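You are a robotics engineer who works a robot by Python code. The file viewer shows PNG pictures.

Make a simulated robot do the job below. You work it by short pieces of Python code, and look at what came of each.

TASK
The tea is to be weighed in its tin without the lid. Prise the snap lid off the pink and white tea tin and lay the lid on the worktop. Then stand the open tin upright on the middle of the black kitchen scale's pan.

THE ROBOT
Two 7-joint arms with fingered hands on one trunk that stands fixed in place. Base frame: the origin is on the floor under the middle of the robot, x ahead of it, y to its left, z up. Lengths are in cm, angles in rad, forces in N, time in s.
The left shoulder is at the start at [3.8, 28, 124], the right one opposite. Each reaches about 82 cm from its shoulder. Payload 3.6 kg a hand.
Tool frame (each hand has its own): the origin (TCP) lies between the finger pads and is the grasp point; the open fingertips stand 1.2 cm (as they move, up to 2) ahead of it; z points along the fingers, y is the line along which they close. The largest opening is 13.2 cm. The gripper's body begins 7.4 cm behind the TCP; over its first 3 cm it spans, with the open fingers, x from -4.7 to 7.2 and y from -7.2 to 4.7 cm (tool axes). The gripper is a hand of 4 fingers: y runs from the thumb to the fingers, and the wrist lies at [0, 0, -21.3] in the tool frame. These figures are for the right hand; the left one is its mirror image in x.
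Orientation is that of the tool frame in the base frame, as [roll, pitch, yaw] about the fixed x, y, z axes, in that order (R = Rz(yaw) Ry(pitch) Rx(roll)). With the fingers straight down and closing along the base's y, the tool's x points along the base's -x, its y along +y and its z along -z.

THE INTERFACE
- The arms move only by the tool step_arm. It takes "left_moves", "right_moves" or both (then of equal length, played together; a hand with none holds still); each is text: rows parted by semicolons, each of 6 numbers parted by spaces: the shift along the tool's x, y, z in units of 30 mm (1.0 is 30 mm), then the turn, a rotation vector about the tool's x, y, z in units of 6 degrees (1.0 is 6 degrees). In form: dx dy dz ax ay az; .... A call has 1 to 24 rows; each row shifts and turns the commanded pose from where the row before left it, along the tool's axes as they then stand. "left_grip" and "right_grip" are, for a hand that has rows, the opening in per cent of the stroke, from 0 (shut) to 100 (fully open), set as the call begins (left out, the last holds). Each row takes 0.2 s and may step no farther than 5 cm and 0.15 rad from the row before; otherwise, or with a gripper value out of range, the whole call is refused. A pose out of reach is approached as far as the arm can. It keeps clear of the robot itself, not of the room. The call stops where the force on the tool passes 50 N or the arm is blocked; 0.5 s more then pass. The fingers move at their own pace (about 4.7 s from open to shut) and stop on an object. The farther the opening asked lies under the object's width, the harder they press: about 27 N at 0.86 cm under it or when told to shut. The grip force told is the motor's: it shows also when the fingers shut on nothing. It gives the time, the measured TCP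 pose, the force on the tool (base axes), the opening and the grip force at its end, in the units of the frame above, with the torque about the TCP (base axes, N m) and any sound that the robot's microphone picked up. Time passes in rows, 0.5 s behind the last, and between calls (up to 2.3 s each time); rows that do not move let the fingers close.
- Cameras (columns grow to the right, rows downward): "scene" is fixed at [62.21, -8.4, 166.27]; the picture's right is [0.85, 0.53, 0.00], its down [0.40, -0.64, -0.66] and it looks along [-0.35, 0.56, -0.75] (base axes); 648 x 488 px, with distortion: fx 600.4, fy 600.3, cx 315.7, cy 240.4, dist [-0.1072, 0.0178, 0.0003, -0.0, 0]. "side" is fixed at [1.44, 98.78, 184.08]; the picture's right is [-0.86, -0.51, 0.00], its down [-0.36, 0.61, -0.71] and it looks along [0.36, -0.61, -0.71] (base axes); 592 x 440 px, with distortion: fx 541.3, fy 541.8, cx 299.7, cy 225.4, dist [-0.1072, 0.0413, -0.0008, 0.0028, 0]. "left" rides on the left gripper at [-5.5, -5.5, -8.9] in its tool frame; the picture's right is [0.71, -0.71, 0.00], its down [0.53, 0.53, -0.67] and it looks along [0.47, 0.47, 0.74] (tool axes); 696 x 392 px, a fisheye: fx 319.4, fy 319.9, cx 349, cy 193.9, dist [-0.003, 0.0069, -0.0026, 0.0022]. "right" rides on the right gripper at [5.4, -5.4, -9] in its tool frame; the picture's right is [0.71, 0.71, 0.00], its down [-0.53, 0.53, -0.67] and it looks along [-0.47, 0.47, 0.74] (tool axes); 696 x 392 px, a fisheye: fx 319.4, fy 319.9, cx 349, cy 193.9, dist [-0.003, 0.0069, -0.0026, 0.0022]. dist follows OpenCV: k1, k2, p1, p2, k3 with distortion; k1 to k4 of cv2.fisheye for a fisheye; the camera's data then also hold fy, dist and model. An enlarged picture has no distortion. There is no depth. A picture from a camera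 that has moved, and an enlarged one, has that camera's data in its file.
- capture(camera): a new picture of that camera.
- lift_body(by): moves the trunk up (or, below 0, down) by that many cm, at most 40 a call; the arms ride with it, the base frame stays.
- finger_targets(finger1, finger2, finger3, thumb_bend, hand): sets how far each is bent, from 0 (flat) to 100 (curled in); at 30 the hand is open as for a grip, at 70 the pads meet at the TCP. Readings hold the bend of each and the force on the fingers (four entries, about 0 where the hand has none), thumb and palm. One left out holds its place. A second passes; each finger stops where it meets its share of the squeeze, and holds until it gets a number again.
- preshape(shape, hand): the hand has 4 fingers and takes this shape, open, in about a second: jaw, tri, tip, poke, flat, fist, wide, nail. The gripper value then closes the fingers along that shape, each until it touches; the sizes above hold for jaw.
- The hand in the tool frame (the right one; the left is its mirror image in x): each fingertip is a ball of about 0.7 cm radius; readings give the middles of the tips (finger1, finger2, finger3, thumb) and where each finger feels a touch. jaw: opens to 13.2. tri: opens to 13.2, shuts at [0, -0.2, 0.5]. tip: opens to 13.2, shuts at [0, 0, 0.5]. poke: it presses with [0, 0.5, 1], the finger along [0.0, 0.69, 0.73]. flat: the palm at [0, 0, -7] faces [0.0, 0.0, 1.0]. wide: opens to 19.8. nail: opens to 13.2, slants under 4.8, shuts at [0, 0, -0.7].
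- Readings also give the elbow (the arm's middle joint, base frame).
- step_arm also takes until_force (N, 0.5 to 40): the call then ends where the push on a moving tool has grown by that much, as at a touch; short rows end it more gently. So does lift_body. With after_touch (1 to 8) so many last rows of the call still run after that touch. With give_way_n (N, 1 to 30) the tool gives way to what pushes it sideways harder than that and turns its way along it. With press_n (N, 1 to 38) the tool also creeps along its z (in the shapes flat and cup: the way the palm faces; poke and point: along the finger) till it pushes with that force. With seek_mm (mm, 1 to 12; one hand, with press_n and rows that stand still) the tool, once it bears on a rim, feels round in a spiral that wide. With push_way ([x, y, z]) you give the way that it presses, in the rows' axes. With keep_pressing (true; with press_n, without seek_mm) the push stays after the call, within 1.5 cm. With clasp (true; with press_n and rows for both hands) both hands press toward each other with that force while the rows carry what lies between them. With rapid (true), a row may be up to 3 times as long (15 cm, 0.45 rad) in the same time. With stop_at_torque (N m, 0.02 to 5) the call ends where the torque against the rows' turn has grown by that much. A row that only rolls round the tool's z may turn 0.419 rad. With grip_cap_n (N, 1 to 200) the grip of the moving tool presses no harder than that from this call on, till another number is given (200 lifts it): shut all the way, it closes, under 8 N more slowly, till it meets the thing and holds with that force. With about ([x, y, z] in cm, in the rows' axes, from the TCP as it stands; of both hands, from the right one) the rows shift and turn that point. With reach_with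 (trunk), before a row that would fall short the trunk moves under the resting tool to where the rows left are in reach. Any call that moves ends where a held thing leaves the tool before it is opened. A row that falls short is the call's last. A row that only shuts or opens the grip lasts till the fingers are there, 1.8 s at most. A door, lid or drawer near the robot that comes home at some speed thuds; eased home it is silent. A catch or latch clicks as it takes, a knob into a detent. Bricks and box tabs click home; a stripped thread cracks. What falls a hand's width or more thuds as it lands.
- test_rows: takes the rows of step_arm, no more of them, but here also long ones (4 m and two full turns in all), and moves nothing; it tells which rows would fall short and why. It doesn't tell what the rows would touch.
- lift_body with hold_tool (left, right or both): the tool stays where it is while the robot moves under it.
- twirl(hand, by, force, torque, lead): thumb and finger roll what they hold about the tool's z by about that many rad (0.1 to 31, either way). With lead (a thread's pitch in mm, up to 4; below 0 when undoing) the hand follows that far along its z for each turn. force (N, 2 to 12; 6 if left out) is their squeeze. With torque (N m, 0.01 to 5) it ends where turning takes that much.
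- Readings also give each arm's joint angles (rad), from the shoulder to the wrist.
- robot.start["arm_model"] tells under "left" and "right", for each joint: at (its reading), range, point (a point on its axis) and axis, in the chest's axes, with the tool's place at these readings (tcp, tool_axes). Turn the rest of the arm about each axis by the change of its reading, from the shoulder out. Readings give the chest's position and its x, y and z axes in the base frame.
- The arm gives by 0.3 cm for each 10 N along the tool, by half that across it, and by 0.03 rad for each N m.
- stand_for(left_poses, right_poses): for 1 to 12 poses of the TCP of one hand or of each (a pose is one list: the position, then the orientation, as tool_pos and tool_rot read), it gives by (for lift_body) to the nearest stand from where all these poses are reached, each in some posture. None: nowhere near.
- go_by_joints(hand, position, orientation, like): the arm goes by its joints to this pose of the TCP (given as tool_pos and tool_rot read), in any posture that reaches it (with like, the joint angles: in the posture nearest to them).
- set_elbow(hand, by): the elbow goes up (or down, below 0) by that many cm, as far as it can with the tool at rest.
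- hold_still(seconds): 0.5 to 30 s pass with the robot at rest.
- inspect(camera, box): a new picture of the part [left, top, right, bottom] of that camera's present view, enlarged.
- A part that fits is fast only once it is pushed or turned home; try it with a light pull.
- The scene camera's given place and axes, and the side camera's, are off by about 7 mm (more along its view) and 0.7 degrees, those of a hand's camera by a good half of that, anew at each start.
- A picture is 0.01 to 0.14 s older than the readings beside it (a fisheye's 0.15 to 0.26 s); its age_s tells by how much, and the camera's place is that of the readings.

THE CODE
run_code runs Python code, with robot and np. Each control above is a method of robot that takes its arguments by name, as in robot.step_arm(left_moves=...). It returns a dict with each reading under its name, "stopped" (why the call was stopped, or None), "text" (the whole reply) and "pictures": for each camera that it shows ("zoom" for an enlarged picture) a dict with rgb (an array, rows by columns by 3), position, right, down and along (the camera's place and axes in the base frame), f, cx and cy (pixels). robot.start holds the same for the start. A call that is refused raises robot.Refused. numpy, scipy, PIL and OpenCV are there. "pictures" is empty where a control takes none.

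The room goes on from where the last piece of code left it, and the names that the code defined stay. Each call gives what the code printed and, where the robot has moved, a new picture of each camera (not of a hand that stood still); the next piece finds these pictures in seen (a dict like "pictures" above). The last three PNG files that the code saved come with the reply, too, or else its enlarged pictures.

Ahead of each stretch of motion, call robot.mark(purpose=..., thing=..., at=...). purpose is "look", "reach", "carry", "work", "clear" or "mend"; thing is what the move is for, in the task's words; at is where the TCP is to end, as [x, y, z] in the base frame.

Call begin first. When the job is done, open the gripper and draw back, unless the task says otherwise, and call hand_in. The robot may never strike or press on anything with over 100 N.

Request:
begin()

```text
The code runs in /workdir/runs/start0.
clock: 0.0
left_tool_pos: [35.22, 43.7, 120.65]
left_tool_rot: [3.141, -0.001, -3.141]
left_contact_force: [1.1, 0.1, -0.6]
left_wrist_torque: [-0.02, 0.03, -0.01]
left_finger_gap: 13.18
left_grip_force: 0.0
left_shape: jaw
left_bend: [30.0, 30.0, 30.0, 30.0]
left_finger forces: [0.0, 0.0, 0.0, 0.1, 0.1, 0.1]
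left_fingertips: [[-7.27, 0.02, 0.46], [0.02, 7.36, 0.62], [7.31, -0.03, 0.46], [-0.16, -7.3, 0.57]]
left_joint angles: [0.916, 1.581, -0.339, 1.911, -1.264, 2.011, -0.901]
left_elbow: [13.2, 57.36, 128.83]
right_tool_pos: [34.98, 4.97, 117.79]
right_tool_rot: [3.14, 0.002, 3.141]
right_contact_force: [0.6, 0.2, -0.5]
right_wrist_torque: [-0.01, -0.02, 0.03]
right_finger_gap: 13.18
right_grip_force: 0.1
right_shape: jaw
right_bend: [30.0, 30.0, 30.0, 30.0]
right_finger forces: [0.0, 0.0, 0.1, 0.1, 0.1, 0.0]
right_fingertips: [[7.2, 0.04, 0.51], [-0.05, 7.23, 0.48], [-7.22, -0.02, 0.54], [0.01, -7.27, 0.51]]
right_joint angles: [1.693, 0.248, -0.922, 1.555, 1.662, -1.913, 0.101]
right_elbow: [34.66, -22.52, 129.18]
trunk travel left (down, up): [-50.8, 16.8]
chest position: [0.35, -0.08, 123.13]
chest axes: [[1.0, -0.0001, -0.0096], [0.0, 1.0, -0.0001], [0.0096, 0.0001, 1.0]]
at 0 s; pictures: scene, right, left, side
```

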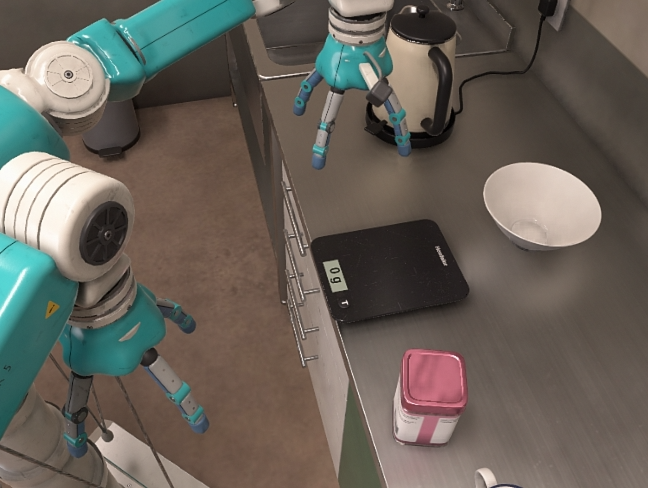

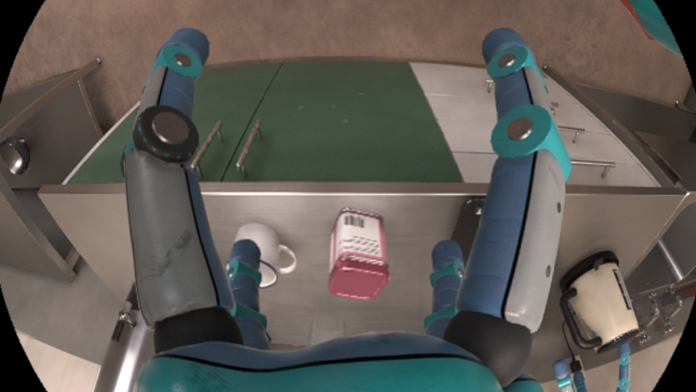

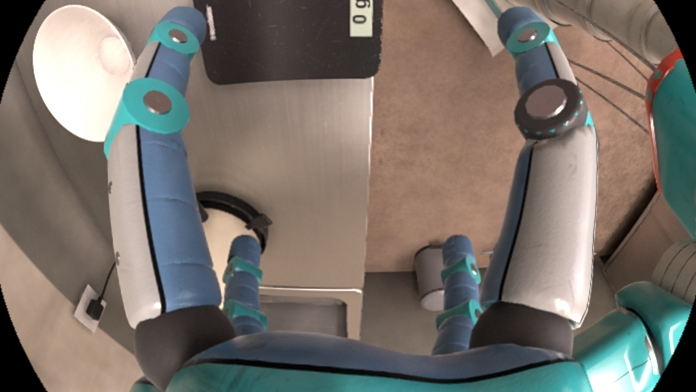

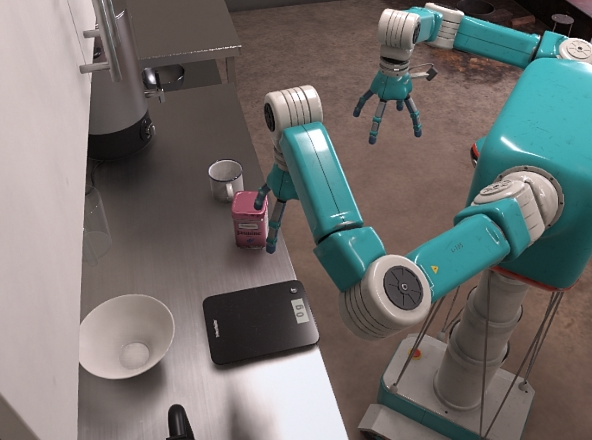

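```python
import numpy as np, cv2
from PIL import Image
print(robot.start.keys())
print(robot.start['arm_model'])
for k,p in robot.start['pictures'].items():
    print(k,{a:(b if a!='rgb' else b.shape) for a,b in p.items()})
z1=robot.inspect(camera='scene',box=[370,330,490,460])
z2=robot.inspect(camera='side',box=[200,170,300,270])
z3=robot.inspect(camera='right',box=[300,190,420,310])
for i,z in enumerate([z1,z2,z3]):
    p=z['pictures']['zoom']; print({a:(b if a!='rgb' else b.shape) for a,b in p.items()})
    Image.fromarray(p['rgb']).save(f'z{i}.png')
```

```text
dict_keys(['stopped', 'text', 'clock', 'left_tool_pos', 'left_tool_rot', 'left_contact_force', 'left_wrist_torque', 'left_finger_gap', 'left_grip_force', 'left_shape', 'left_bend', 'left_finger forces', 'left_fingertips', 'left_joint angles', 'left_elbow', 'right_tool_pos', 'right_tool_rot', 'right_contact_force', 'right_wrist_torque', 'right_finger_gap', 'right_grip_force', 'right_shape', 'right_bend', 'right_finger forces', 'right_fingertips', 'right_joint angles', 'right_elbow', 'trunk travel left (down, up)', 'chest position', 'chest axes', 'pictures', 'arm_model'])
{'left': {'at': [0.91577, 1.58197, -0.33929, 1.91131, -1.26344, 2.01132, -0.89972], 'range': [[-1.15192, 2.96706], [-0.40143, 2.56563], [-2.56563, 2.56563], [0.03491, 2.51327], [-2.86234, 2.86234], [-2.00713, 2.00713], [-3.00197, 3.00197]], 'point': [[1.9, 21.45, 0.15], [3.5, 28.02, 0.9], [5.61, 37.07, 2.01], [12.95, 57.45, 6.04], [20.87, 54.68, 10.85], [34.66, 43.66, 19.33], [34.71, 43.66, 13.83]], 'axis': [[0.0002, -0.9553, -0.2956], [0.6086, -0.2344, 0.7581], [-0.2257, -0.967, -0.1178], [0.5148, -0.0157, -0.8572], [-0.7043, 0.5624, -0.4332], [0.6218, 0.7832, 0.0061], [-0.0097, 0.0, 1.0]], 'slides': [False, False, False, False, False, False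, False], 'tcp': [34.86, 43.66, -1.96], 'tool_axes': [[-1.0, 0.0, -0.0097], [0.0, 1.0, 0.0], [0.0097, 0.0, -1.0]]}, 'right': {'at': [1.69349, 0.24819, -0.92153, 1.55439, 1.66068, -1.91358, 0.10123], 'range': [[-1.15192, 2.96706], [-0.40143, 2.56563], [-2.56563, 2.56563], [0.03491, 2.51327], [-2.86234, 2.86234], [-2.00713, 2.00713], [-3.00197, 3.00197]], 'point': [[1.9, -21.47, 0.15], [3.9, -27.6, 2.3], [13.17, -26.8, 3.26], [34.48, -22.2, 6.47], [36.47, -13.36, 9.83], [34.53, 4.99, 16.39], [34.6, 4.99, 10.89]], 'axis': [[-0.0002, -0.9554, 0.2955], [0.1231, -0.2932, -0.9481], [0.9911, 0.0856, 0.1022], [-0.0671, -0.3421, 0.9373], [-0.0989, 0.9371, 0.3349], [0.9949, 0.1006, 0.0121], [0.0122, 0.0001, -0.9999]], 'slides': [False, False, False, False, False, False, False], 'tcp': [34.79, 4.99, -4.9], 'tool_axes': [[-0.9999, 0.0005, -0.0122], [0.0005, 1.0, 0.0001], [0.0122, 0.0001, -0.9999]]}}
scene {'position': array([ 62.21,  -8.4 , 166.27]), 'right': array([0.8457, 0.5337, 0.    ]), 'down': array([ 0.4025, -0.6379, -0.6566]), 'along': array([-0.3504,  0.5553, -0.7543]), 'f': 600.4, 'cx': 315.7, 'cy': 240.4, 'fy': 600.3, 'dist': array([-0.1072,  0.0178,  0.0003, -0.    ,  0.    ]), 'model': 'radial', 'age_s': 0.039, 'rgb': (488, 648, 3)}
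right {'position': array([ 29.82,  -0.29, 126.7 ]), 'right': array([-0.7063,  0.7079, -0.0012]), 'down': array([0.5255, 0.5255, 0.6691]), 'along': array([ 0.4743,  0.4719, -0.7432]), 'f': 319.4, 'cx': 349.0, 'cy': 193.9, 'fy': 319.9, 'dist': array([-0.003 ,  0.0069, -0.0026,  0.0022]), 'model': 'fisheye', 'age_s': 0.202, 'rgb': (392, 696, 3)}
left {'position': array([ 40.68,  38.26, 129.67]), 'right': array([-7.064e-01, -7.078e-01,  7.000e-04]), 'down': array([-0.5265,  0.5262,  0.6677]), 'along': array([-0.4729,  0.4714, -0.7444]), 'f': 319.4, 'cx': 349.0, 'cy': 193.9, 'fy': 319.9, 'dist': array([-0.003 ,  0.0069, -0.0026,  0.0022]), 'model': 'fisheye', 'age_s': 0.25, 'rgb': (392, 696, 3)}
side {'position': array([  1.44,  98.78, 184.08]), 'right': array([-0.8595, -0.5111,  0.    ]), 'down': array([-0.362 ,  0.6089, -0.7058]), 'along': array([ 0.3607, -0.6067, -0.7084]), 'f': 541.3, 'cx': 299.7, 'cy': 225.4, 'fy': 541.8, 'dist': array([-0.1072,  0.0413, -0.0008,  0.0028,  0.    ]), 'model': 'radial', 'age_s': 0.035, 'rgb': (440, 592, 3)}
{'position': array([ 62.21,  -8.4 , 166.27]), 'right': array([0.8457, 0.5337, 0.    ]), 'down': array([ 0.4025, -0.6379, -0.6566]), 'along': array([-0.3504,  0.5553, -0.7543]), 'f': 2170.1, 'cx': -97.1, 'cy': -325.1, 'age_s': 0.039, 'rgb': (488, 648, 3)}
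{'position': array([  1.44,  98.78, 184.08]), 'right': array([-0.8595, -0.5111,  0.    ]), 'down': array([-0.362 ,  0.6089, -0.7058]), 'along': array([ 0.3607, -0.6067, -0.7084]), 'f': 2392.5, 'cx': 517.2, 'cy': 245.8, 'age_s': 0.035, 'rgb': (444, 592, 3)}
{'position': array([ 29.82,  -0.29, 126.7 ]), 'right': array([-0.7063,  0.7079, -0.0012]), 'down': array([0.5255, 0.5255, 0.6691]), 'along': array([ 0.4743,  0.4719, -0.7432]), 'f': 1744.5, 'cx': 282.4, 'cy': 21.7, 'age_s': 0.202, 'rgb': (696, 696, 3)}
at 0 s; pictures: z0.png, z1.png, z2.png
```

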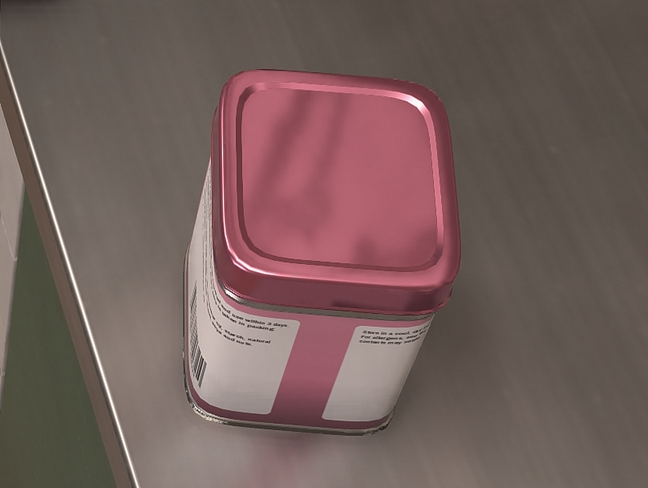

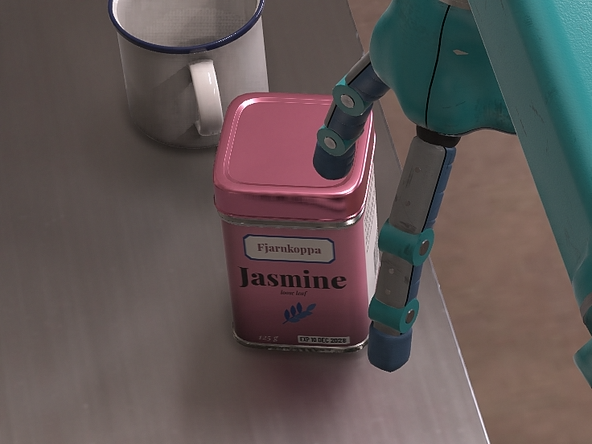

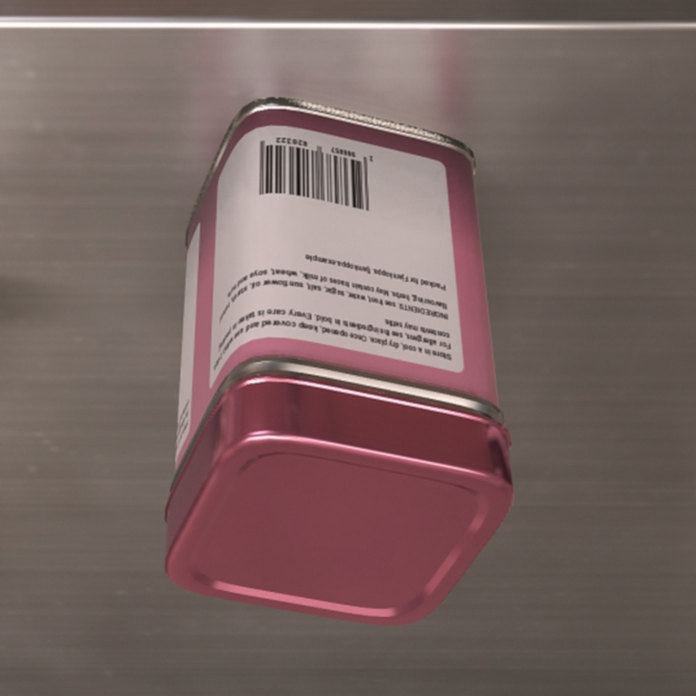

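```python
S=robot.start['pictures']
Z=[z['pictures']['zoom'] for z in (z1,z2,z3)]
def ray(p,u,v):
    f=p['f'];fy=p.get('fy',f)
    K=np.array([[f,0,p['cx']],[0,fy,p['cy']],[0,0,1.]])
    pt=np.array([[[u,v]]],float)
    if 'dist' in p and p.get('model')=='fisheye':
        x,y=cv2.fisheye.undistortPoints(pt,K,np.array(p['dist'],float))[0,0]
    elif 'dist' in p:
        x,y=cv2.undistortPoints(pt,K,np.array(p['dist'],float))[0,0]
    else:
        x,y=(u-p['cx'])/f,(v-p['cy'])/fy
    d=x*np.array(p['right'])+y*np.array(p['down'])+np.array(p['along'])
    return np.array(p['position'],float),d/np.linalg.norm(d)
def proj(p,X):
    X=np.atleast_2d(np.array(X,float))-np.array(p['position'])
    c=np.stack([X@np.array(p['right']),X@np.array(p['down']),X@np.array(p['along'])],1)
    f=p['f'];fy=p.get('fy',f)
    x=c[:,0]/c[:,2];y=c[:,1]/c[:,2]
    if 'dist' in p and p.get('model')=='fisheye':
        r=np.hypot(c[:,0],c[:,1]);th=np.arctan2(r,c[:,2]);k=p['dist']
        td=th*(1+k[0]*th**2+k[1]*th**4+k[2]*th**6+k[3]*th**8)
        x=c[:,0]/r*td;y=c[:,1]/r*td
    elif 'dist' in p:
        k1,k2,p1,p2,k3=p['dist'];r2=x*x+y*y
        g=1+k1*r2+k2*r2**2+k3*r2**3
        x,y=x*g+2*p1*x*y+p2*(r2+2*x*x),y*g+p1*(r2+2*y*y)+2*p2*x*y
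    return np.stack([f*x+p['cx'],fy*y+p['cy']],1)
def tri(*rs):
    A=np.zeros((3,3));b=np.zeros(3)
    for o,d in rs:
        M=np.eye(3)-np.outer(d,d);A+=M;b+=M@o
    X=np.linalg.solve(A,b)
    return X,[float(np.linalg.norm(np.cross(X-o,d))) for o,d in rs]
def onz(p,u,v,z):
    o,d=ray(p,u,v);return o+d*(z-o[2])/d[2]
np.set_printoptions(precision=2,suppress=True)
print('lid centre',tri(ray(Z[0],338,172),ray(Z[1],294,143),ray(Z[2],338,533)))
z4=robot.inspect(camera='scene',box=[295,200,485,340])
z5=robot.inspect(camera='side',box=[190,265,335,375])
z6=robot.inspect(camera='left',box=[190,0,400,110])
for i,z in enumerate([z4,z5,z6]):
    p=z['pictures']['zoom']; Z.append(p)
    Image.fromarray(p['rgb']).save(f'z{i+3}.png')
```

```text
lid centre (array([ 56.24,  28.17, 102.55]), [0.3371060615106667, 0.24169525198537642, 0.21183612406662064])
at 0 s; pictures: z3.png, z4.png, z5.png
```

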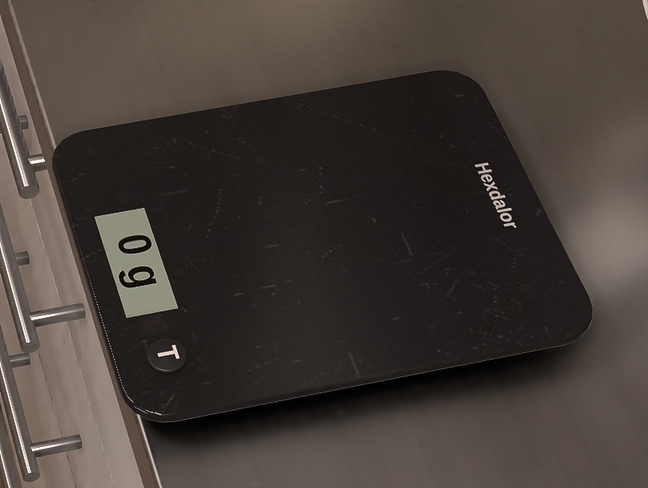

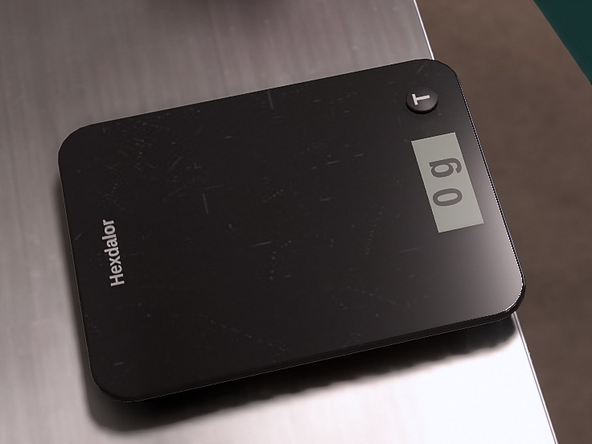

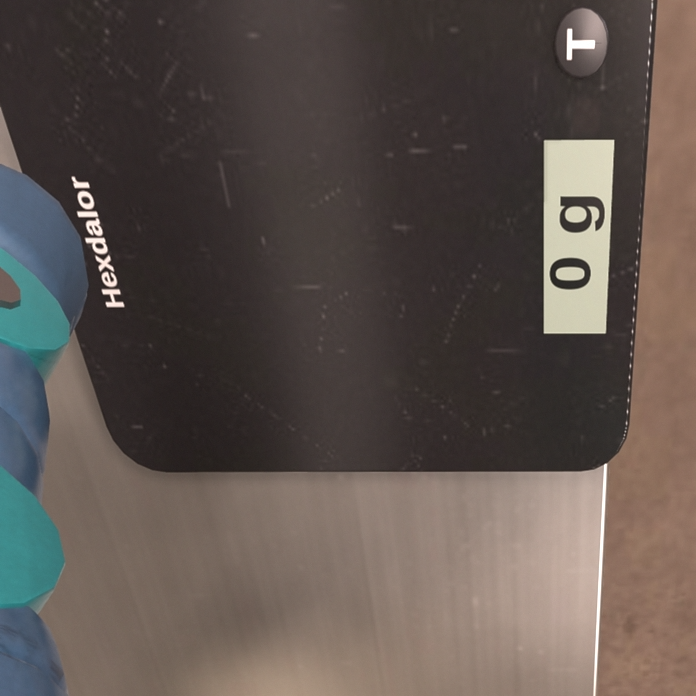

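```python
pts={'d1':[(95,215),(484,223),(606,333)],'d2':[(144,207),(438,233),(544,333)],'d3':[(178,309),(411,140),(544,140)],'d4':[(126,318),(455,132),(614,140)],'T':[(167,353),(422,98),(581,44)],
'H':[(482,165),(117,284),(115,306)],'r':[(510,227),(109,221),(81,179)]}
for k,v in pts.items():
    print(k,tri(*[ray(Z[3+i],*v[i]) for i in range(3)]), tri(*[ray(Z[3+i],*v[i]) for i in range(2)]))
# edge of worktop
for z in (88,89,90,91):
    print(z,[onz(Z[0],0,40,z),onz(Z[0],137,487,z)],[onz(Z[2],0,24,z),onz(Z[2],695,27,z)],[onz(Z[5],605,470,z),onz(Z[5],595,695,z)],[onz(Z[4],415,0,z),onz(Z[4],555,443,z)])
```

```text
d1 (array([32.06, 42.76, 92.59]), [0.6824946202295443, 0.3769442236748961, 0.36819928212693703]) (array([31.85, 42.84, 92.7 ]), [0.5105835703923975, 0.5105835703924132])
d2 (array([33.76, 44.47, 92.56]), [0.7259226311385919, 0.3914048983858684, 0.3869257173981014]) (array([33.55, 44.53, 92.65]), [0.5426204677190626, 0.542620467719039])
d3 (array([38.07, 40.19, 92.61]), [0.6853927128761026, 0.3378624295371834, 0.408628546631115]) (array([37.83, 40.25, 92.65]), [0.4928907384101272, 0.49289073841012937])
d4 (array([36.35, 38.5 , 92.57]), [0.6849883872729639, 0.35035517474116984, 0.40968198137926765]) (array([36.11, 38.58, 92.63]), [0.49476489047409594, 0.49476489047407834])
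T (array([38.96, 37.63, 92.88]), [0.6757919732893868, 0.33137339184689013, 0.4522677065881036]) (array([38.7 , 37.74, 92.91]), [0.4695259930713186, 0.469525993071329])
H (array([46.05, 55.39, 92.69]), [0.723682828108222, 0.2943867968620239, 0.49417257983113627]) (array([45.78, 55.42, 92.63]), [0.48873157178402593, 0.48873157178406046])
r (array([48.74, 52.53, 92.71]), [0.6957578867794693, 0.2886864032797682, 0.5331463471983514]) (array([48.45, 52.61, 92.63]), [0.4501765377567059, 0.4501765377567095])
88 [array([40.05, 34.31, 88.  ]), array([53.71, 20.88, 88.  ])] [array([60.55, 18.38, 88.  ]), array([45.94, 33.16, 88.  ])] [array([26.91, 47.37, 88.  ]), array([17.3 , 56.82, 88.  ])] [array([45.27, 28.65, 88.  ]), array([24.33, 49.75, 88.  ])]
89 [array([40.33, 33.76, 89.  ]), array([53.82, 20.51, 89.  ])] [array([59.76, 17.9 , 89.  ]), array([45.52, 32.3 , 89.  ])] [array([27.24, 47.15, 89.  ]), array([17.86, 56.37, 89.  ])] [array([44.82, 29.38, 89.  ]), array([24.09, 50.26, 89.  ])]
90 [array([40.62, 33.22, 90.  ]), array([53.93, 20.14, 90.  ])] [array([58.96, 17.41, 90.  ]), array([45.11, 31.43, 90.  ])] [array([27.57, 46.93, 90.  ]), array([18.42, 55.93, 90.  ])] [array([44.36, 30.11, 90.  ]), array([23.85, 50.77, 90.  ])]
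91 [array([40.9 , 32.67, 91.  ]), array([54.04, 19.76, 91.  ])] [array([58.17, 16.93, 91.  ]), array([44.69, 30.57, 91.  ])] [array([27.9 , 46.71, 91.  ]), array([18.98, 55.48, 91.  ])] [array([43.9 , 30.84, 91.  ]), array([23.61, 51.28, 91.  ])]
at 0 s; pictures: none, as the robot has not moved
```

```python
def Rm(rpy):
    from scipy.spatial.transform import Rotation as Ro
    return Ro.from_euler('xyz',rpy).as_matrix()
from scipy.spatial.transform import Rotation as Ro
def tips(r,h):
    return np.array(r[h+'_tool_pos'])+np.array(r[h+'_fingertips'])@Rm(r[h+'_tool_rot']).T
TL=tips(robot.start,'left');TR=tips(robot.start,'right')
def draw(p,P,name,col=(0,255,0),rad=None,lines=None):
    im=np.ascontiguousarray(p['rgb'].copy())
    if P is not None:
      for X in P:
        u=proj(p,X)[0]
        r=3 if rad is None else rad*p['f']/((np.array(X)-p['position'])@p['along'])
        if np.all(np.abs(u)<5000): cv2.circle(im,(int(u[0]*16),int(u[1]*16)),int(r*16),col,1,cv2.LINE_AA,4)
    for L in (lines or []):
        u=proj(p,L); cv2.polylines(im,[(u*16).astype(np.int32)],True,col,1,cv2.LINE_AA,4)
    if name: Image.fromarray(im).save(name)
    return im
a=robot.inspect(camera='scene',box=[280,70,430,180])['pictures']['zoom']
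b=robot.inspect(camera='scene',box=[40,295,240,465])['pictures']['zoom']
c=robot.inspect(camera='side',box=[340,80,440,155])['pictures']['zoom']
Z+= [a,b,c]
draw(a,TL,'a.png',rad=.7);draw(b,TR,'b.png',rad=.7);draw(c,TR,'c.png',rad=.7)
print(proj(a,TL),proj(b,TR),proj(c,TR),proj(Z[1],TL))
```

```text
[[558.   344.88]
 [448.08 130.33]
 [112.27 173.61]
 [198.95 406.1 ]] [[181.42 133.82]
 [479.14  78.79]
 [506.03 348.38]
 [168.76 419.34]] [[465.64 315.06]
 [198.79 354.47]
 [108.59 199.88]
 [361.6  162.81]] [[334.37 161.73]
 [389.33 354.44]
 [664.11 298.6 ]
 [585.08 118.03]]
at 0 s; pictures: a.png, b.png, c.png
```

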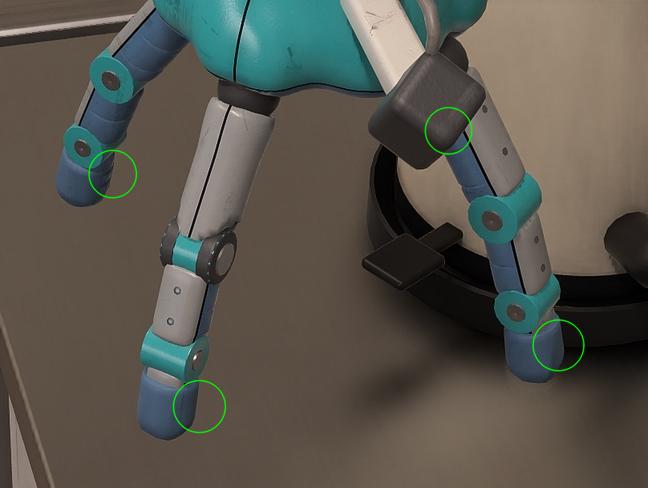

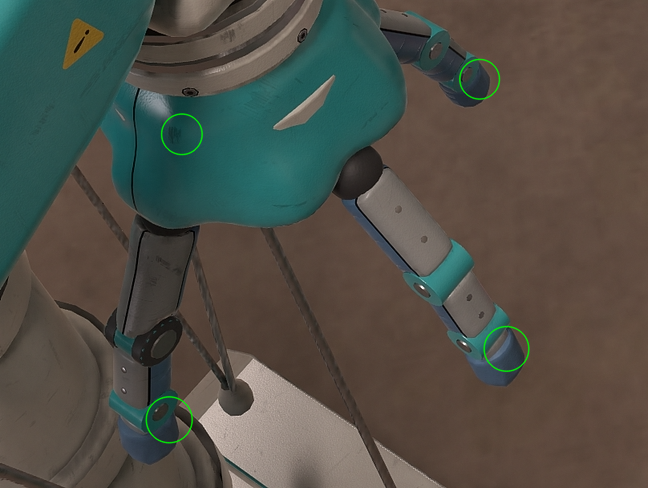

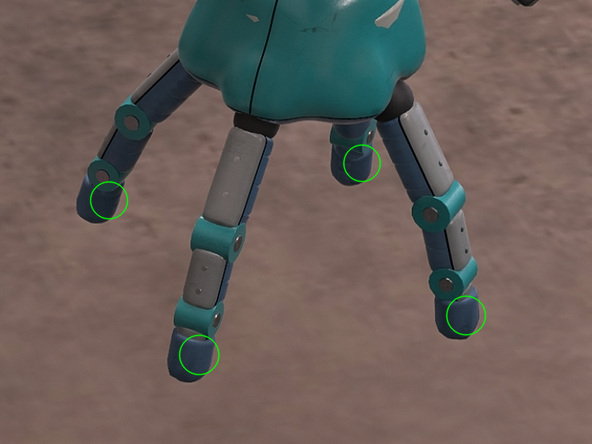

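```python
from scipy.optimize import least_squares
camof=['scene','side','right','scene','side','left','scene','scene','side']
names=['scene','side','right','left']
def corr(p,c):
    q=dict(p);A=np.stack([p['right'],p['down'],p['along']],1)
    q['position']=np.array(p['position'])+A@c[:3]
    B=A@Ro.from_rotvec(c[3:]).as_matrix()
    q['right'],q['down'],q['along']=B.T
    return q
known=[(6,TL[0],534,357),(6,TL[2],81,183),(6,TL[3],165,413),(7,TR[1],468,86),(7,TR[2],498,363),(7,TR[3],148,438),(8,TR[0],457,318),(8,TR[1],189,361),(8,TR[2],97,204),(8,TR[3],352,167),(1,TL[0],333,160),(1,TL[1],388,351)]
free=[[(3+i,*v[i]) for i in range(3)] for v in pts.values()]
fsig=[0.05]*len(free)
free.append([(0,338,172),(1,294,143),(2,338,533)]);fsig.append(.1)
edge=[(0,0,40),(0,137,487),(2,0,24),(2,695,27),(5,605,470),(5,595,695),(4,415,0),(4,555,443)]
X0=[tri(*[ray(Z[i],u,v) for i,u,v in f])[0] for f in free]
def res(x):
    C={n:x[6*i:6*i+6] for i,n in enumerate(names)}
    P=[corr(Z[i],C[camof[i]]) for i in range(len(camof))]
    r=[]
    for n in names:
        s=1 if n in('scene','side') else .55
        r+=list(C[n][:3]/(np.array([.4,.4,.7])*s))+list(C[n][3:]/(0.0075*s))
    def e(i,X,u,v):
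        d=(X-P[i]['position'])@P[i]['along']
        return (proj(P[i],X)[0]-[u,v])*d/P[i]['f']
    for i,X,u,v in known: r+=list(e(i,X,u,v)/.15)
    for k,f in enumerate(free):
        for i,u,v in f: r+=list(e(i,x[27+3*k:30+3*k],u,v)/fsig[k])
    ze,ang,dd=x[24:27]
    for i,u,v in edge:
        X=onz(P[i],u,v,ze); r.append((X[0]*np.cos(ang)+X[1]*np.sin(ang)-dd)/.08)
    return np.array(r)
x0=np.r_[np.zeros(24),91,np.pi/4,52.7,np.ravel(X0)]
sol=least_squares(res,x0,x_scale='jac')
C={n:sol.x[6*i:6*i+6] for i,n in enumerate(names)}
for n in names: print(n,C[n][:3],np.degrees(C[n][3:]))
print(sol.x[24:27],np.degrees(sol.x[25]),sol.x[27:].reshape(-1,3),sol.cost)
P=[corr(Z[i],C[camof[i]]) for i in range(len(camof))]
def ortho(p,cx,cy,z,half,n=600):
    g=np.linspace(-half,half,n)
    xx,yy=np.meshgrid(cx+g,cy-g)
    uv=proj(p,np.stack([xx.ravel(),yy.ravel(),np.full(n*n,z)],1)).reshape(n,n,2).astype(np.float32)
    return cv2.remap(p['rgb'],uv[...,0],uv[...,1],cv2.INTER_LINEAR)
L=sol.x[-3:]
Image.fromarray(np.hstack([ortho(P[i],L[0],L[1],L[2],6,480) for i in range(3)])).save('o.png')
zs=sol.x[29]
Image.fromarray(np.hstack([ortho(P[i],41,47,zs,16,640) for i in (3,4)])).save('o2.png')
```

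```text
scene [-0.06 -0.19  0.21] [0.05 0.59 0.35]
side [ 0.05  0.12 -0.8 ] [0.07 0.06 0.02]
right [ 0.09 -0.05 -0.07] [ 0.04  0.08 -0.06]
left [-0.01  0.24  0.62] [-0.22 -0.19  0.29]
[91.34  0.78 52.8 ] 44.80632725565006 [[ 32.04  43.23  92.85]
 [ 33.74  44.92  92.79]
 [ 37.99  40.63  92.82]
 [ 36.27  38.96  92.8 ]
 [ 38.87  38.08  93.08]
 [ 46.08  55.77  92.7 ]
 [ 48.76  52.9   92.7 ]
 [ 56.31  28.35 102.59]] 14.405944302459492
at 0 s; pictures: o.png, o2.png
```

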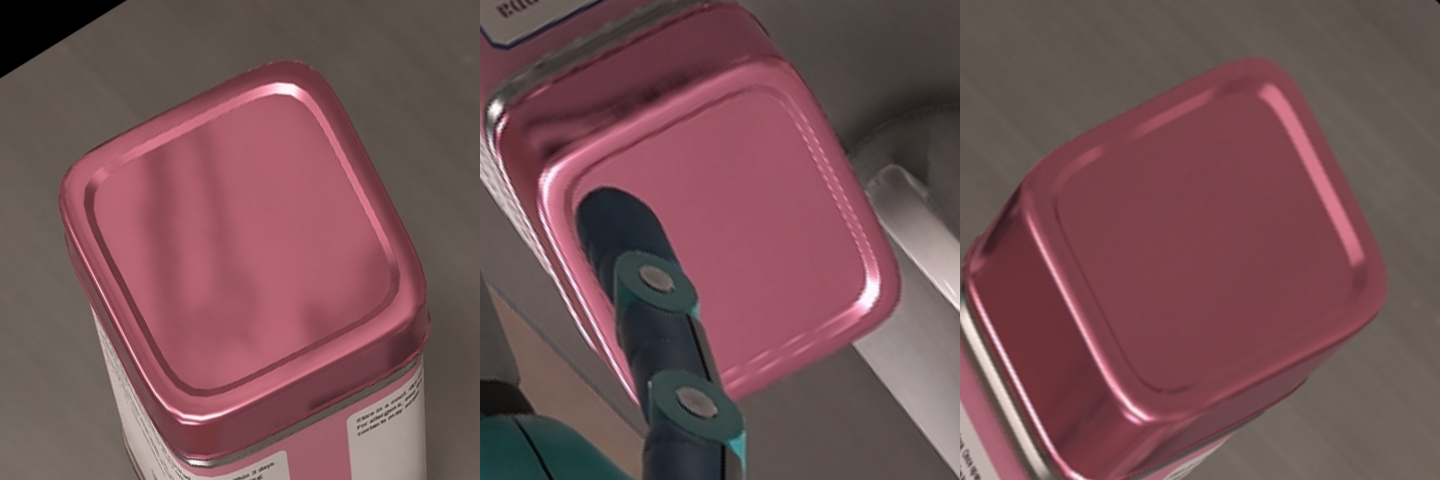

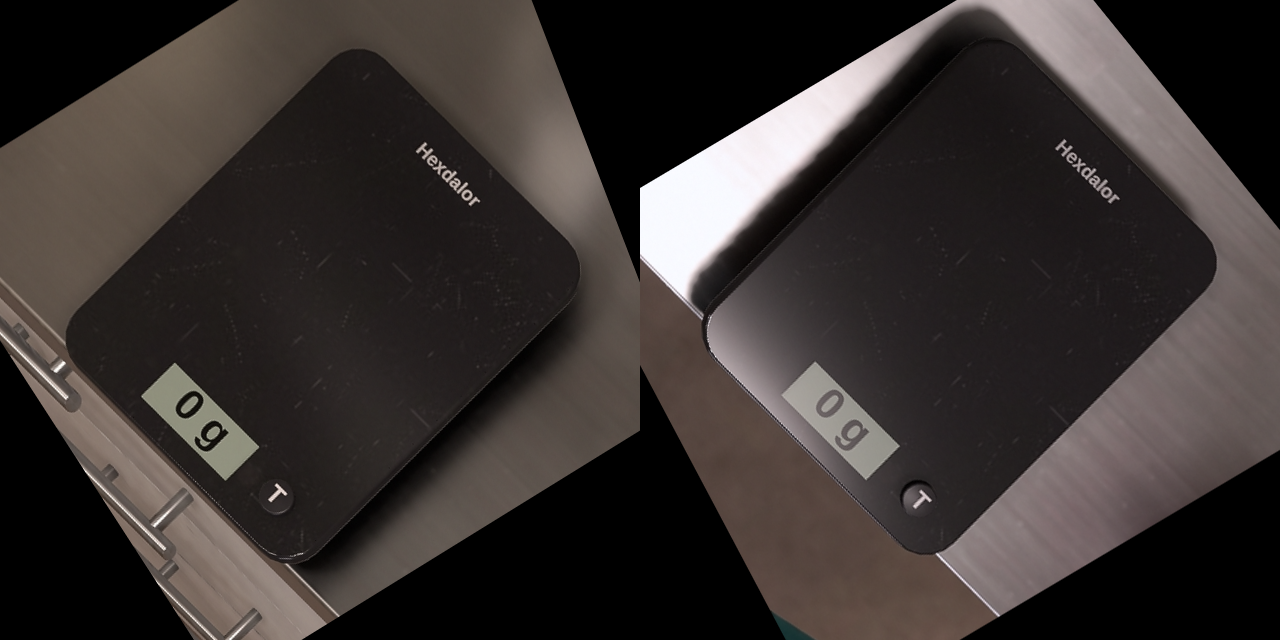

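```python
def rsq(c,yaw,w,r,z,w2=None):
    w2=w if w2 is None else w2
    o=[]
    for k,(sx,sy) in enumerate([(1,1),(-1,1),(-1,-1),(1,-1)]):
        for t in np.linspace(0,np.pi/2,8)+k*np.pi/2:
            o.append([sx*(w/2-r)+r*np.cos(t),sy*(w2/2-r)+r*np.sin(t)])
    o=np.array(o);c_,s_=np.cos(yaw),np.sin(yaw)
    o=o@np.array([[c_,s_],[-s_,c_]])+c[:2]
    return np.c_[o,np.full(len(o),z)]
tc=np.array([56.3,28.3]);ty=np.radians(25.5)
for i in range(3):
    draw(P[i],None,f't{i}.png',lines=[rsq(tc,ty,7.5,1.3,102.6),rsq(tc,ty,7.6,1.3,101.0),rsq(tc,ty,7.4,1.3,91.0)])
```

```text
at 0 s; pictures: t0.png, t1.png, t2.png
```

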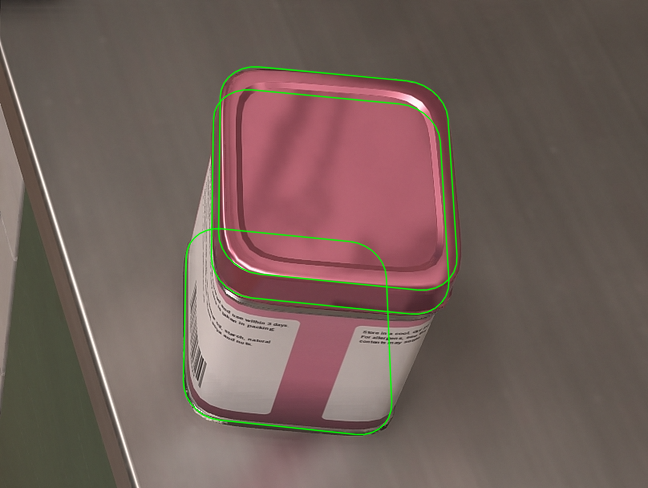

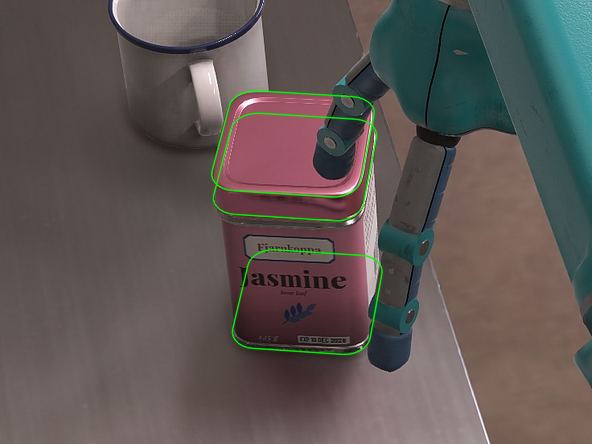

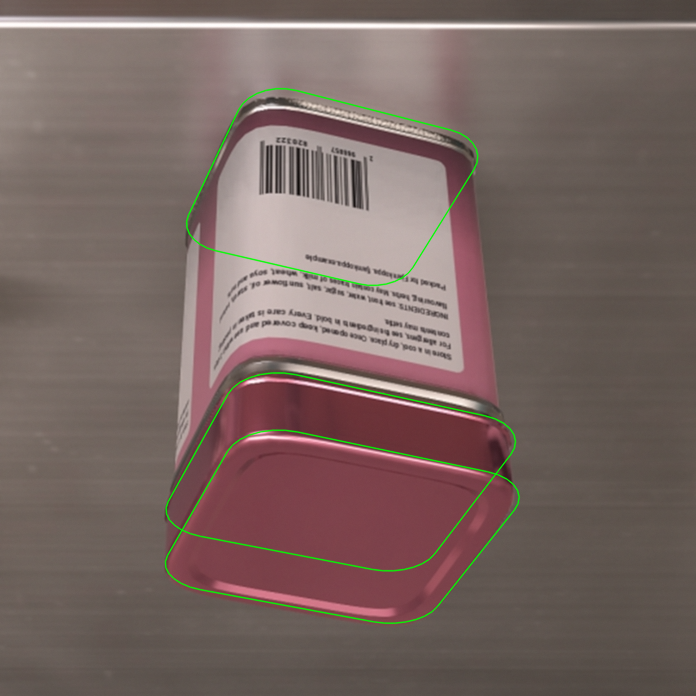

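```python
tc=np.array([56.35,28.25]);ZT=91.1
ea=np.array([np.cos(ty),np.sin(ty),0]);eb=np.array([-np.sin(ty),np.cos(ty),0]);ez=np.array([0,0,1.])
def rpy(R): return Ro.from_matrix(R).as_euler('xyz')
RR=np.stack([-ez,eb,ea],1)
RL=np.stack([-ea,eb,-ez],1)
T0=np.r_[tc,0]
pR=T0-1.7*ea+98.3*ez
pL=T0+102.9*ez
print(rpy(RR),rpy(RL))
r=robot.stand_for(left_poses=[list(pL)+list(rpy(RL)),list(pL+6*ez)+list(rpy(RL))],right_poses=[list(pR)+list(rpy(RR)),list(pR-7*ea)+list(rpy(RR))])
print(r['text'])
SC=corr(S['scene'],C['scene']);SI=corr(S['side'],C['side']);SR=corr(S['right'],C['right']);SL=corr(S['left'],C['left'])
print('mug rim',tri(ray(SI,226,170),ray(SR,255,273)))
print('mug handle',tri(ray(SI,229,187),ray(SC,484,474),ray(SR,290,268)))
print('bowl rim',tri(ray(SI,126,335),ray(SC,542,204)))
print('kettle knob', onz(SC,423,12,113),'base',onz(SC,410,122,92))
print('glass',onz(SI,92,245,91.1),'urn',onz(SI,115,140,91.1))
# finger joints of right hand from scene / side zooms
Rr=Rm(robot.start['right_tool_rot']);pr=np.array(robot.start['right_tool_pos'])
def inplane(p,u,v,axis):
    o,d=ray(p,u,v);o=Rr.T@(o-pr);d=Rr.T@d
    return o-d*o[axis]/d[axis]
for uv in [(398,100),(439,208),(453,278),(457,318)]: print(inplane(P[8],*uv,1))
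for uv in [(358,172),(440,273),(480,332),(498,363)]: print(inplane(P[7],*uv,1))
Image.fromarray(np.hstack([ortho(SC,55,42,ZT,40,640),ortho(SI,55,42,ZT,40,640)])).save('o.png')
a=robot.inspect(camera='scene',box=[392,340,476,425])['pictures']['zoom'];Image.fromarray(a['rgb']).save('a.png')
a=robot.inspect(camera='right',box=[322,245,396,305])['pictures']['zoom'];Image.fromarray(a['rgb']).save('b.png')
```

```text
solution.py:74: UserWarning: Gimbal lock detected. Setting third angle to zero since it is not possible to uniquely determine all angles.
[-0.45  1.57  0.  ] [-3.14  0.   -2.7 ]
by: None
mug rim (array([70.11, 18.68, 99.14]), [0.16022887279848222, 0.1602288727985016])
mug handle (array([66.22, 22.6 , 98.  ]), [0.3950742502416066, 0.12929802565660115, 0.30969787623661005])
bowl rim (array([58.11, 67.61, 98.86]), [0.09422323606741632, 0.09422323606740719])
kettle knob [ 25.56  88.62 113.  ] base [27.88 83.81 92.  ]
glass [88.07 50.16 91.1 ] urn [113.73  16.29  91.1 ]
[ 3.7   0.   -7.48]
[ 5.85  0.   -3.76]
[ 6.82  0.   -1.12]
[7.24 0.   0.47]
[-4.1   0.   -8.16]
[-6.18  0.   -4.27]
[-7.1   0.   -1.37]
[-7.46  0.    0.43]
at 0 s; pictures: scene, side, o.png, a.png, b.png
```

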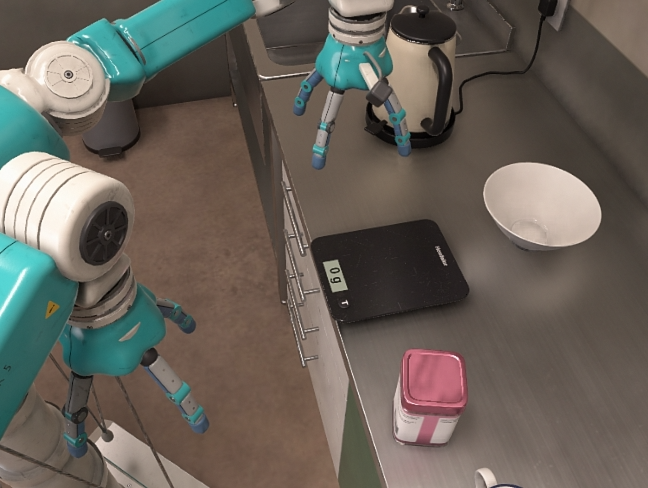

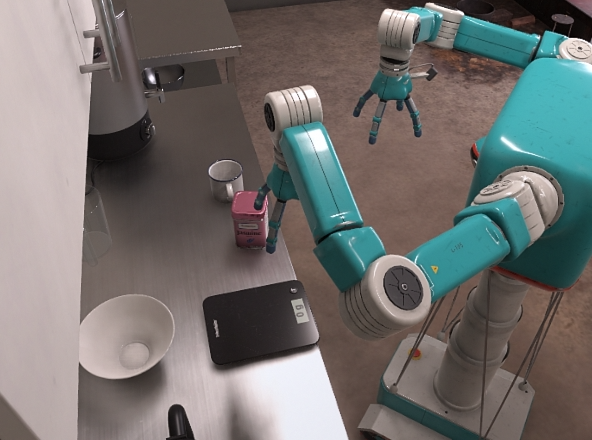

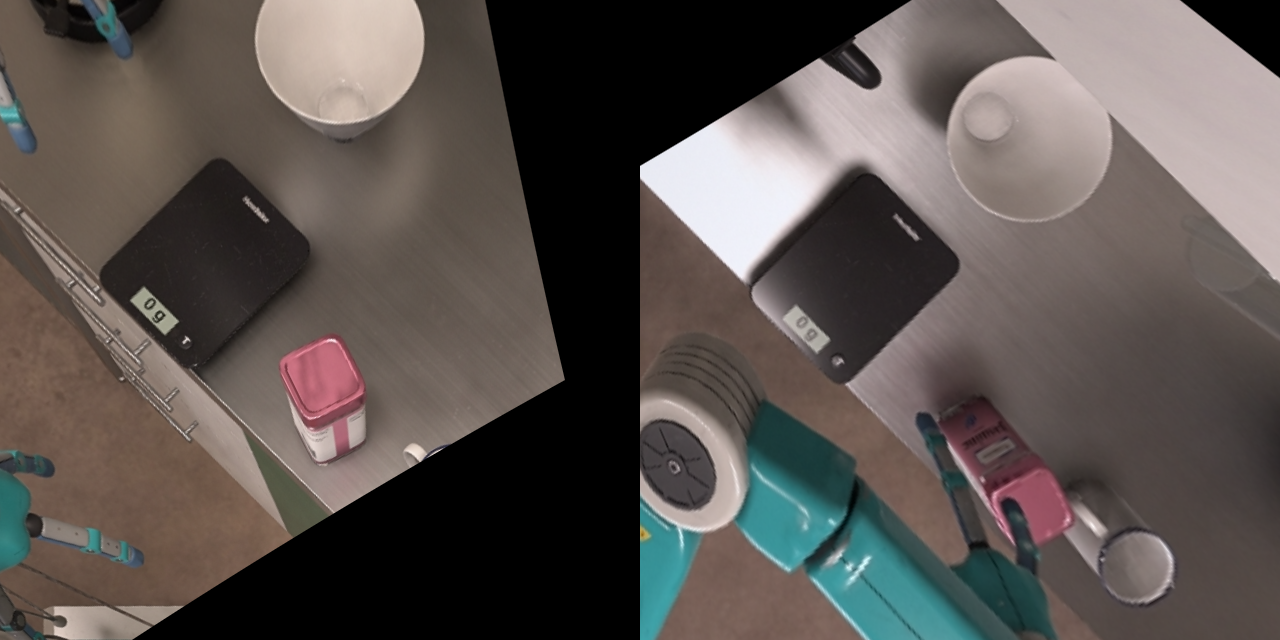

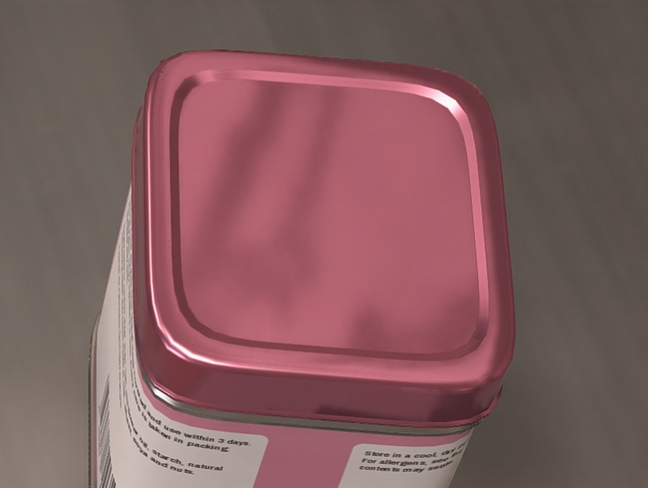

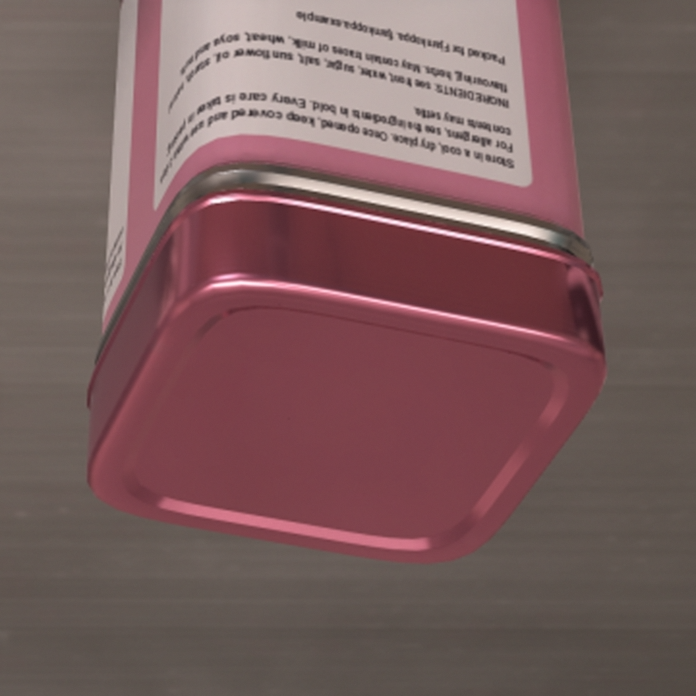

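```python
import warnings;warnings.filterwarnings('ignore')
def pose(p,R): return [float(v) for v in p]+[float(v) for v in rpy(R)]
def rot(ax,deg): return Ro.from_rotvec(np.array(ax)/np.linalg.norm(ax)*np.radians(deg)).as_matrix()
import time
t=time.time()
print('L',robot.stand_for(left_poses=[pose(pL,RL),pose(pL+6*ez,RL)])['text'])
for back in (0,3,7):
  for pit in (0,15):
    print('R',back,pit,robot.stand_for(right_poses=[pose(pR-back*ea,rot(eb,pit)@RR)])['text'])
for yaw in (10,20,):
    print('R yaw',yaw,robot.stand_for(right_poses=[pose(pR,rot(ez,yaw)@RR)])['text'])
print(time.time()-t)
AM=robot.start['arm_model']
def fk(h,q,cp,cA):
    m=AM[h];R=np.eye(3);t=np.zeros(3);J=[]
    for i in range(7):
        a=np.array(m['axis'][i]);p=np.array(m['point'][i])
        J.append(R@p+t)
        Ri=Ro.from_rotvec(a/np.linalg.norm(a)*(q[i]-m['at'][i])).as_matrix()
        t=t+R@(p-Ri@p);R=R@Ri
    A=np.array(cA).T
    return cp+A@(R@np.array(m['tcp'])+t),A@R@np.array(m['tool_axes']).T,cp+np.array(J)@A.T
cp0=np.array(robot.start['chest position']);cA0=robot.start['chest axes']
def ik(h,p,R,q0,cp,cA=cA0,w=0.05):
    lo,hi=np.array(AM[h]['range']).T
    def f(q):
        a,b,_=fk(h,q,cp,cA)
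        return np.r_[a-p,20*Ro.from_matrix(b@R.T).as_rotvec(),w*(q-q0)]
    s=least_squares(f,np.clip(q0,lo+1e-3,hi-1e-3),bounds=(lo,hi))
    return s.x,np.linalg.norm(s.fun[:6])
for h in ('left','right'): print(fk(h,robot.start[h+'_joint angles'],cp0,cA0)[:2])
for d in (0,10,18,25):
    print(d,ik('right',pR,RR,np.array(robot.start['right_joint angles']),cp0-d*ez),ik('left',pL,RL,np.array(robot.start['left_joint angles']),cp0-d*ez))
```

```text
L by: 0.0
R 0 0 by: None
R 0 15 by: None
R 3 0 by: None
R 3 15 by: None
R 7 0 by: -50.0
R 7 15 by: None
R yaw 10 by: None
R yaw 20 by: -30.0
1.0651044845581055
(array([ 35.22,  43.56, 120.83]), array([[-1.,  0.,  0.],
       [ 0.,  1., -0.],
       [-0., -0., -1.]]))
(array([ 35.05,   4.91, 117.86]), array([[-1., -0.,  0.],
       [-0.,  1., -0.],
       [-0., -0., -1.]]))
0 (array([ 1.25, -0.4 , -1.57,  0.57, -0.55, -0.82,  0.5 ]), np.float64(2.2383556909948368)) (array([ 1.18,  0.77, -0.82,  1.24, -1.86,  1.78, -0.52]), np.float64(0.0002472533083953967))
10 (array([ 1.71, -0.38, -1.92,  0.71,  0.09, -0.97,  0.61]), np.float64(0.000699918746066867)) (array([ 1.36,  0.8 , -0.79,  1.19, -1.77,  1.93, -0.52]), np.float64(0.00028707726579860134))
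18 (array([ 1.84, -0.24, -1.72,  0.91,  0.15, -1.02,  0.45]), np.float64(0.00046673041926437474)) (array([ 1.56,  0.81, -0.87,  1.05, -1.68,  2.01, -0.56]), np.float64(0.00040759425189567375))
25 (array([ 1.93, -0.16, -1.59,  0.98,  0.23, -1.02,  0.31]), np.float64(0.00039160678870834366)) (array([ 1.81,  0.8 , -1.12,  0.84, -1.5 ,  2.01, -0.66]), np.float64(0.0007670953246705336))
at 0 s; pictures: scene, side
```

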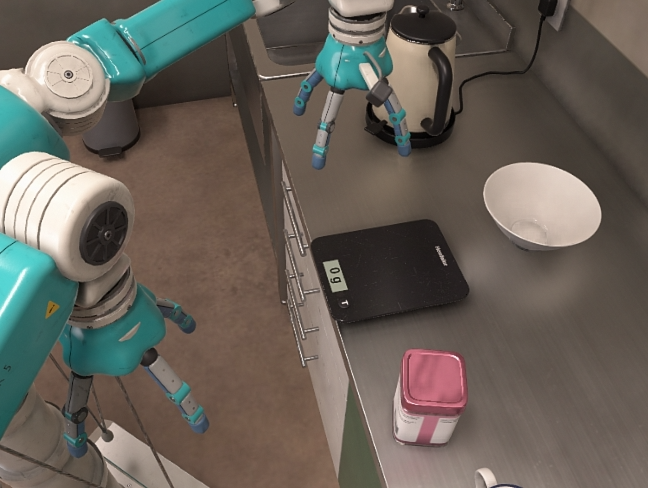

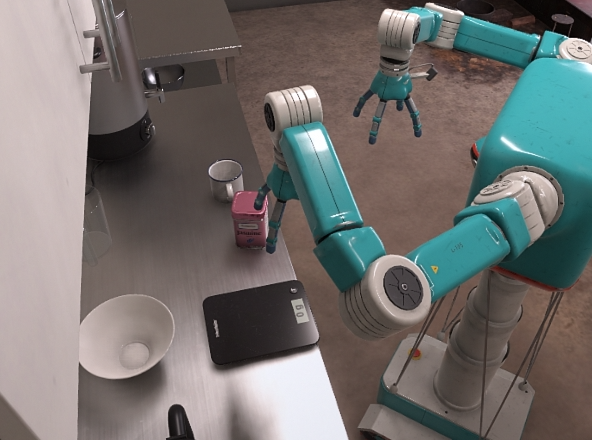

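```python
def rows_between(poses):
    out=[]
    for (p0,R0),(p1,R1) in zip(poses[:-1],poses[1:]):
        d=R0.T@(np.array(p1)-p0)/3.0
        a=Ro.from_matrix(R0.T@R1).as_rotvec()/np.radians(6)
        out.append(' '.join(f'{v:.4f}' for v in np.r_[d,a]))
    return '; '.join(out)
def cur(r,h): return np.array(r[h+'_tool_pos'],float),Rm(r[h+'_tool_rot'])
last=robot.start
print(robot.test_rows(right_moves=rows_between([cur(last,'right'),(pR-8*ea,RR),(pR,RR)]))['text'])
print(robot.test_rows(right_moves=rows_between([cur(last,'right'),(pR-8*ea+20*ez,RR),(pR+20*ez,RR)]))['text'])
print(robot.test_rows(right_moves=rows_between([cur(last,'right'),(pR-8*ea+30*ez,RR),(pR+30*ez,RR)]))['text'])
for roll in (90,180,270):
    print(roll,robot.stand_for(right_poses=[pose(pR,RR@rot(ez,roll))])['text'])
```

```text
right hand would fall short: row 1, 2 (row 1: the arm would meet the robot's body; short by 8.1 cm and 0.436 rad; no clear posture reaches the last pose from here; with reach_with the robot looks for a place from which the rows are in reach)
right fingertips at the last pose, as now bent (base frame): [[55.3, 27.7, 91.1], [52.2, 34.2, 98.3], [55.3, 27.7, 105.5], [58.5, 21.1, 98.3]]
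right hand would fall short: row 1, 2 (row 1: the arm would meet the robot's body; short by 3.5 cm and 0.244 rad; no clear posture reaches the last pose from here; it does with the tool turned by [0.0, 0.0, 0.262] rad about the base axes; with reach_with the robot looks for a place from which the rows are in reach)
right fingertips at the last pose, as now bent (base frame): [[55.3, 27.8, 111.1], [52.2, 34.3, 118.3], [55.3, 27.8, 125.5], [58.4, 21.2, 118.3]]
right hand would fall short: row 1, 2 (row 1: the arm would meet the robot's body; short by 4.4 cm and 0.279 rad; no clear posture reaches the last pose from here; it does with the tool turned by [0.0, 0.0, 0.262] rad about the base axes; with reach_with the robot looks for a place from which the rows are in reach)
right fingertips at the last pose, as now bent (base frame): [[55.3, 27.8, 121.1], [52.2, 34.3, 128.3], [55.3, 27.8, 135.5], [58.4, 21.2, 128.3]]
90 by: None
180 by: None
270 by: None
at 0 s; pictures: scene, side
```

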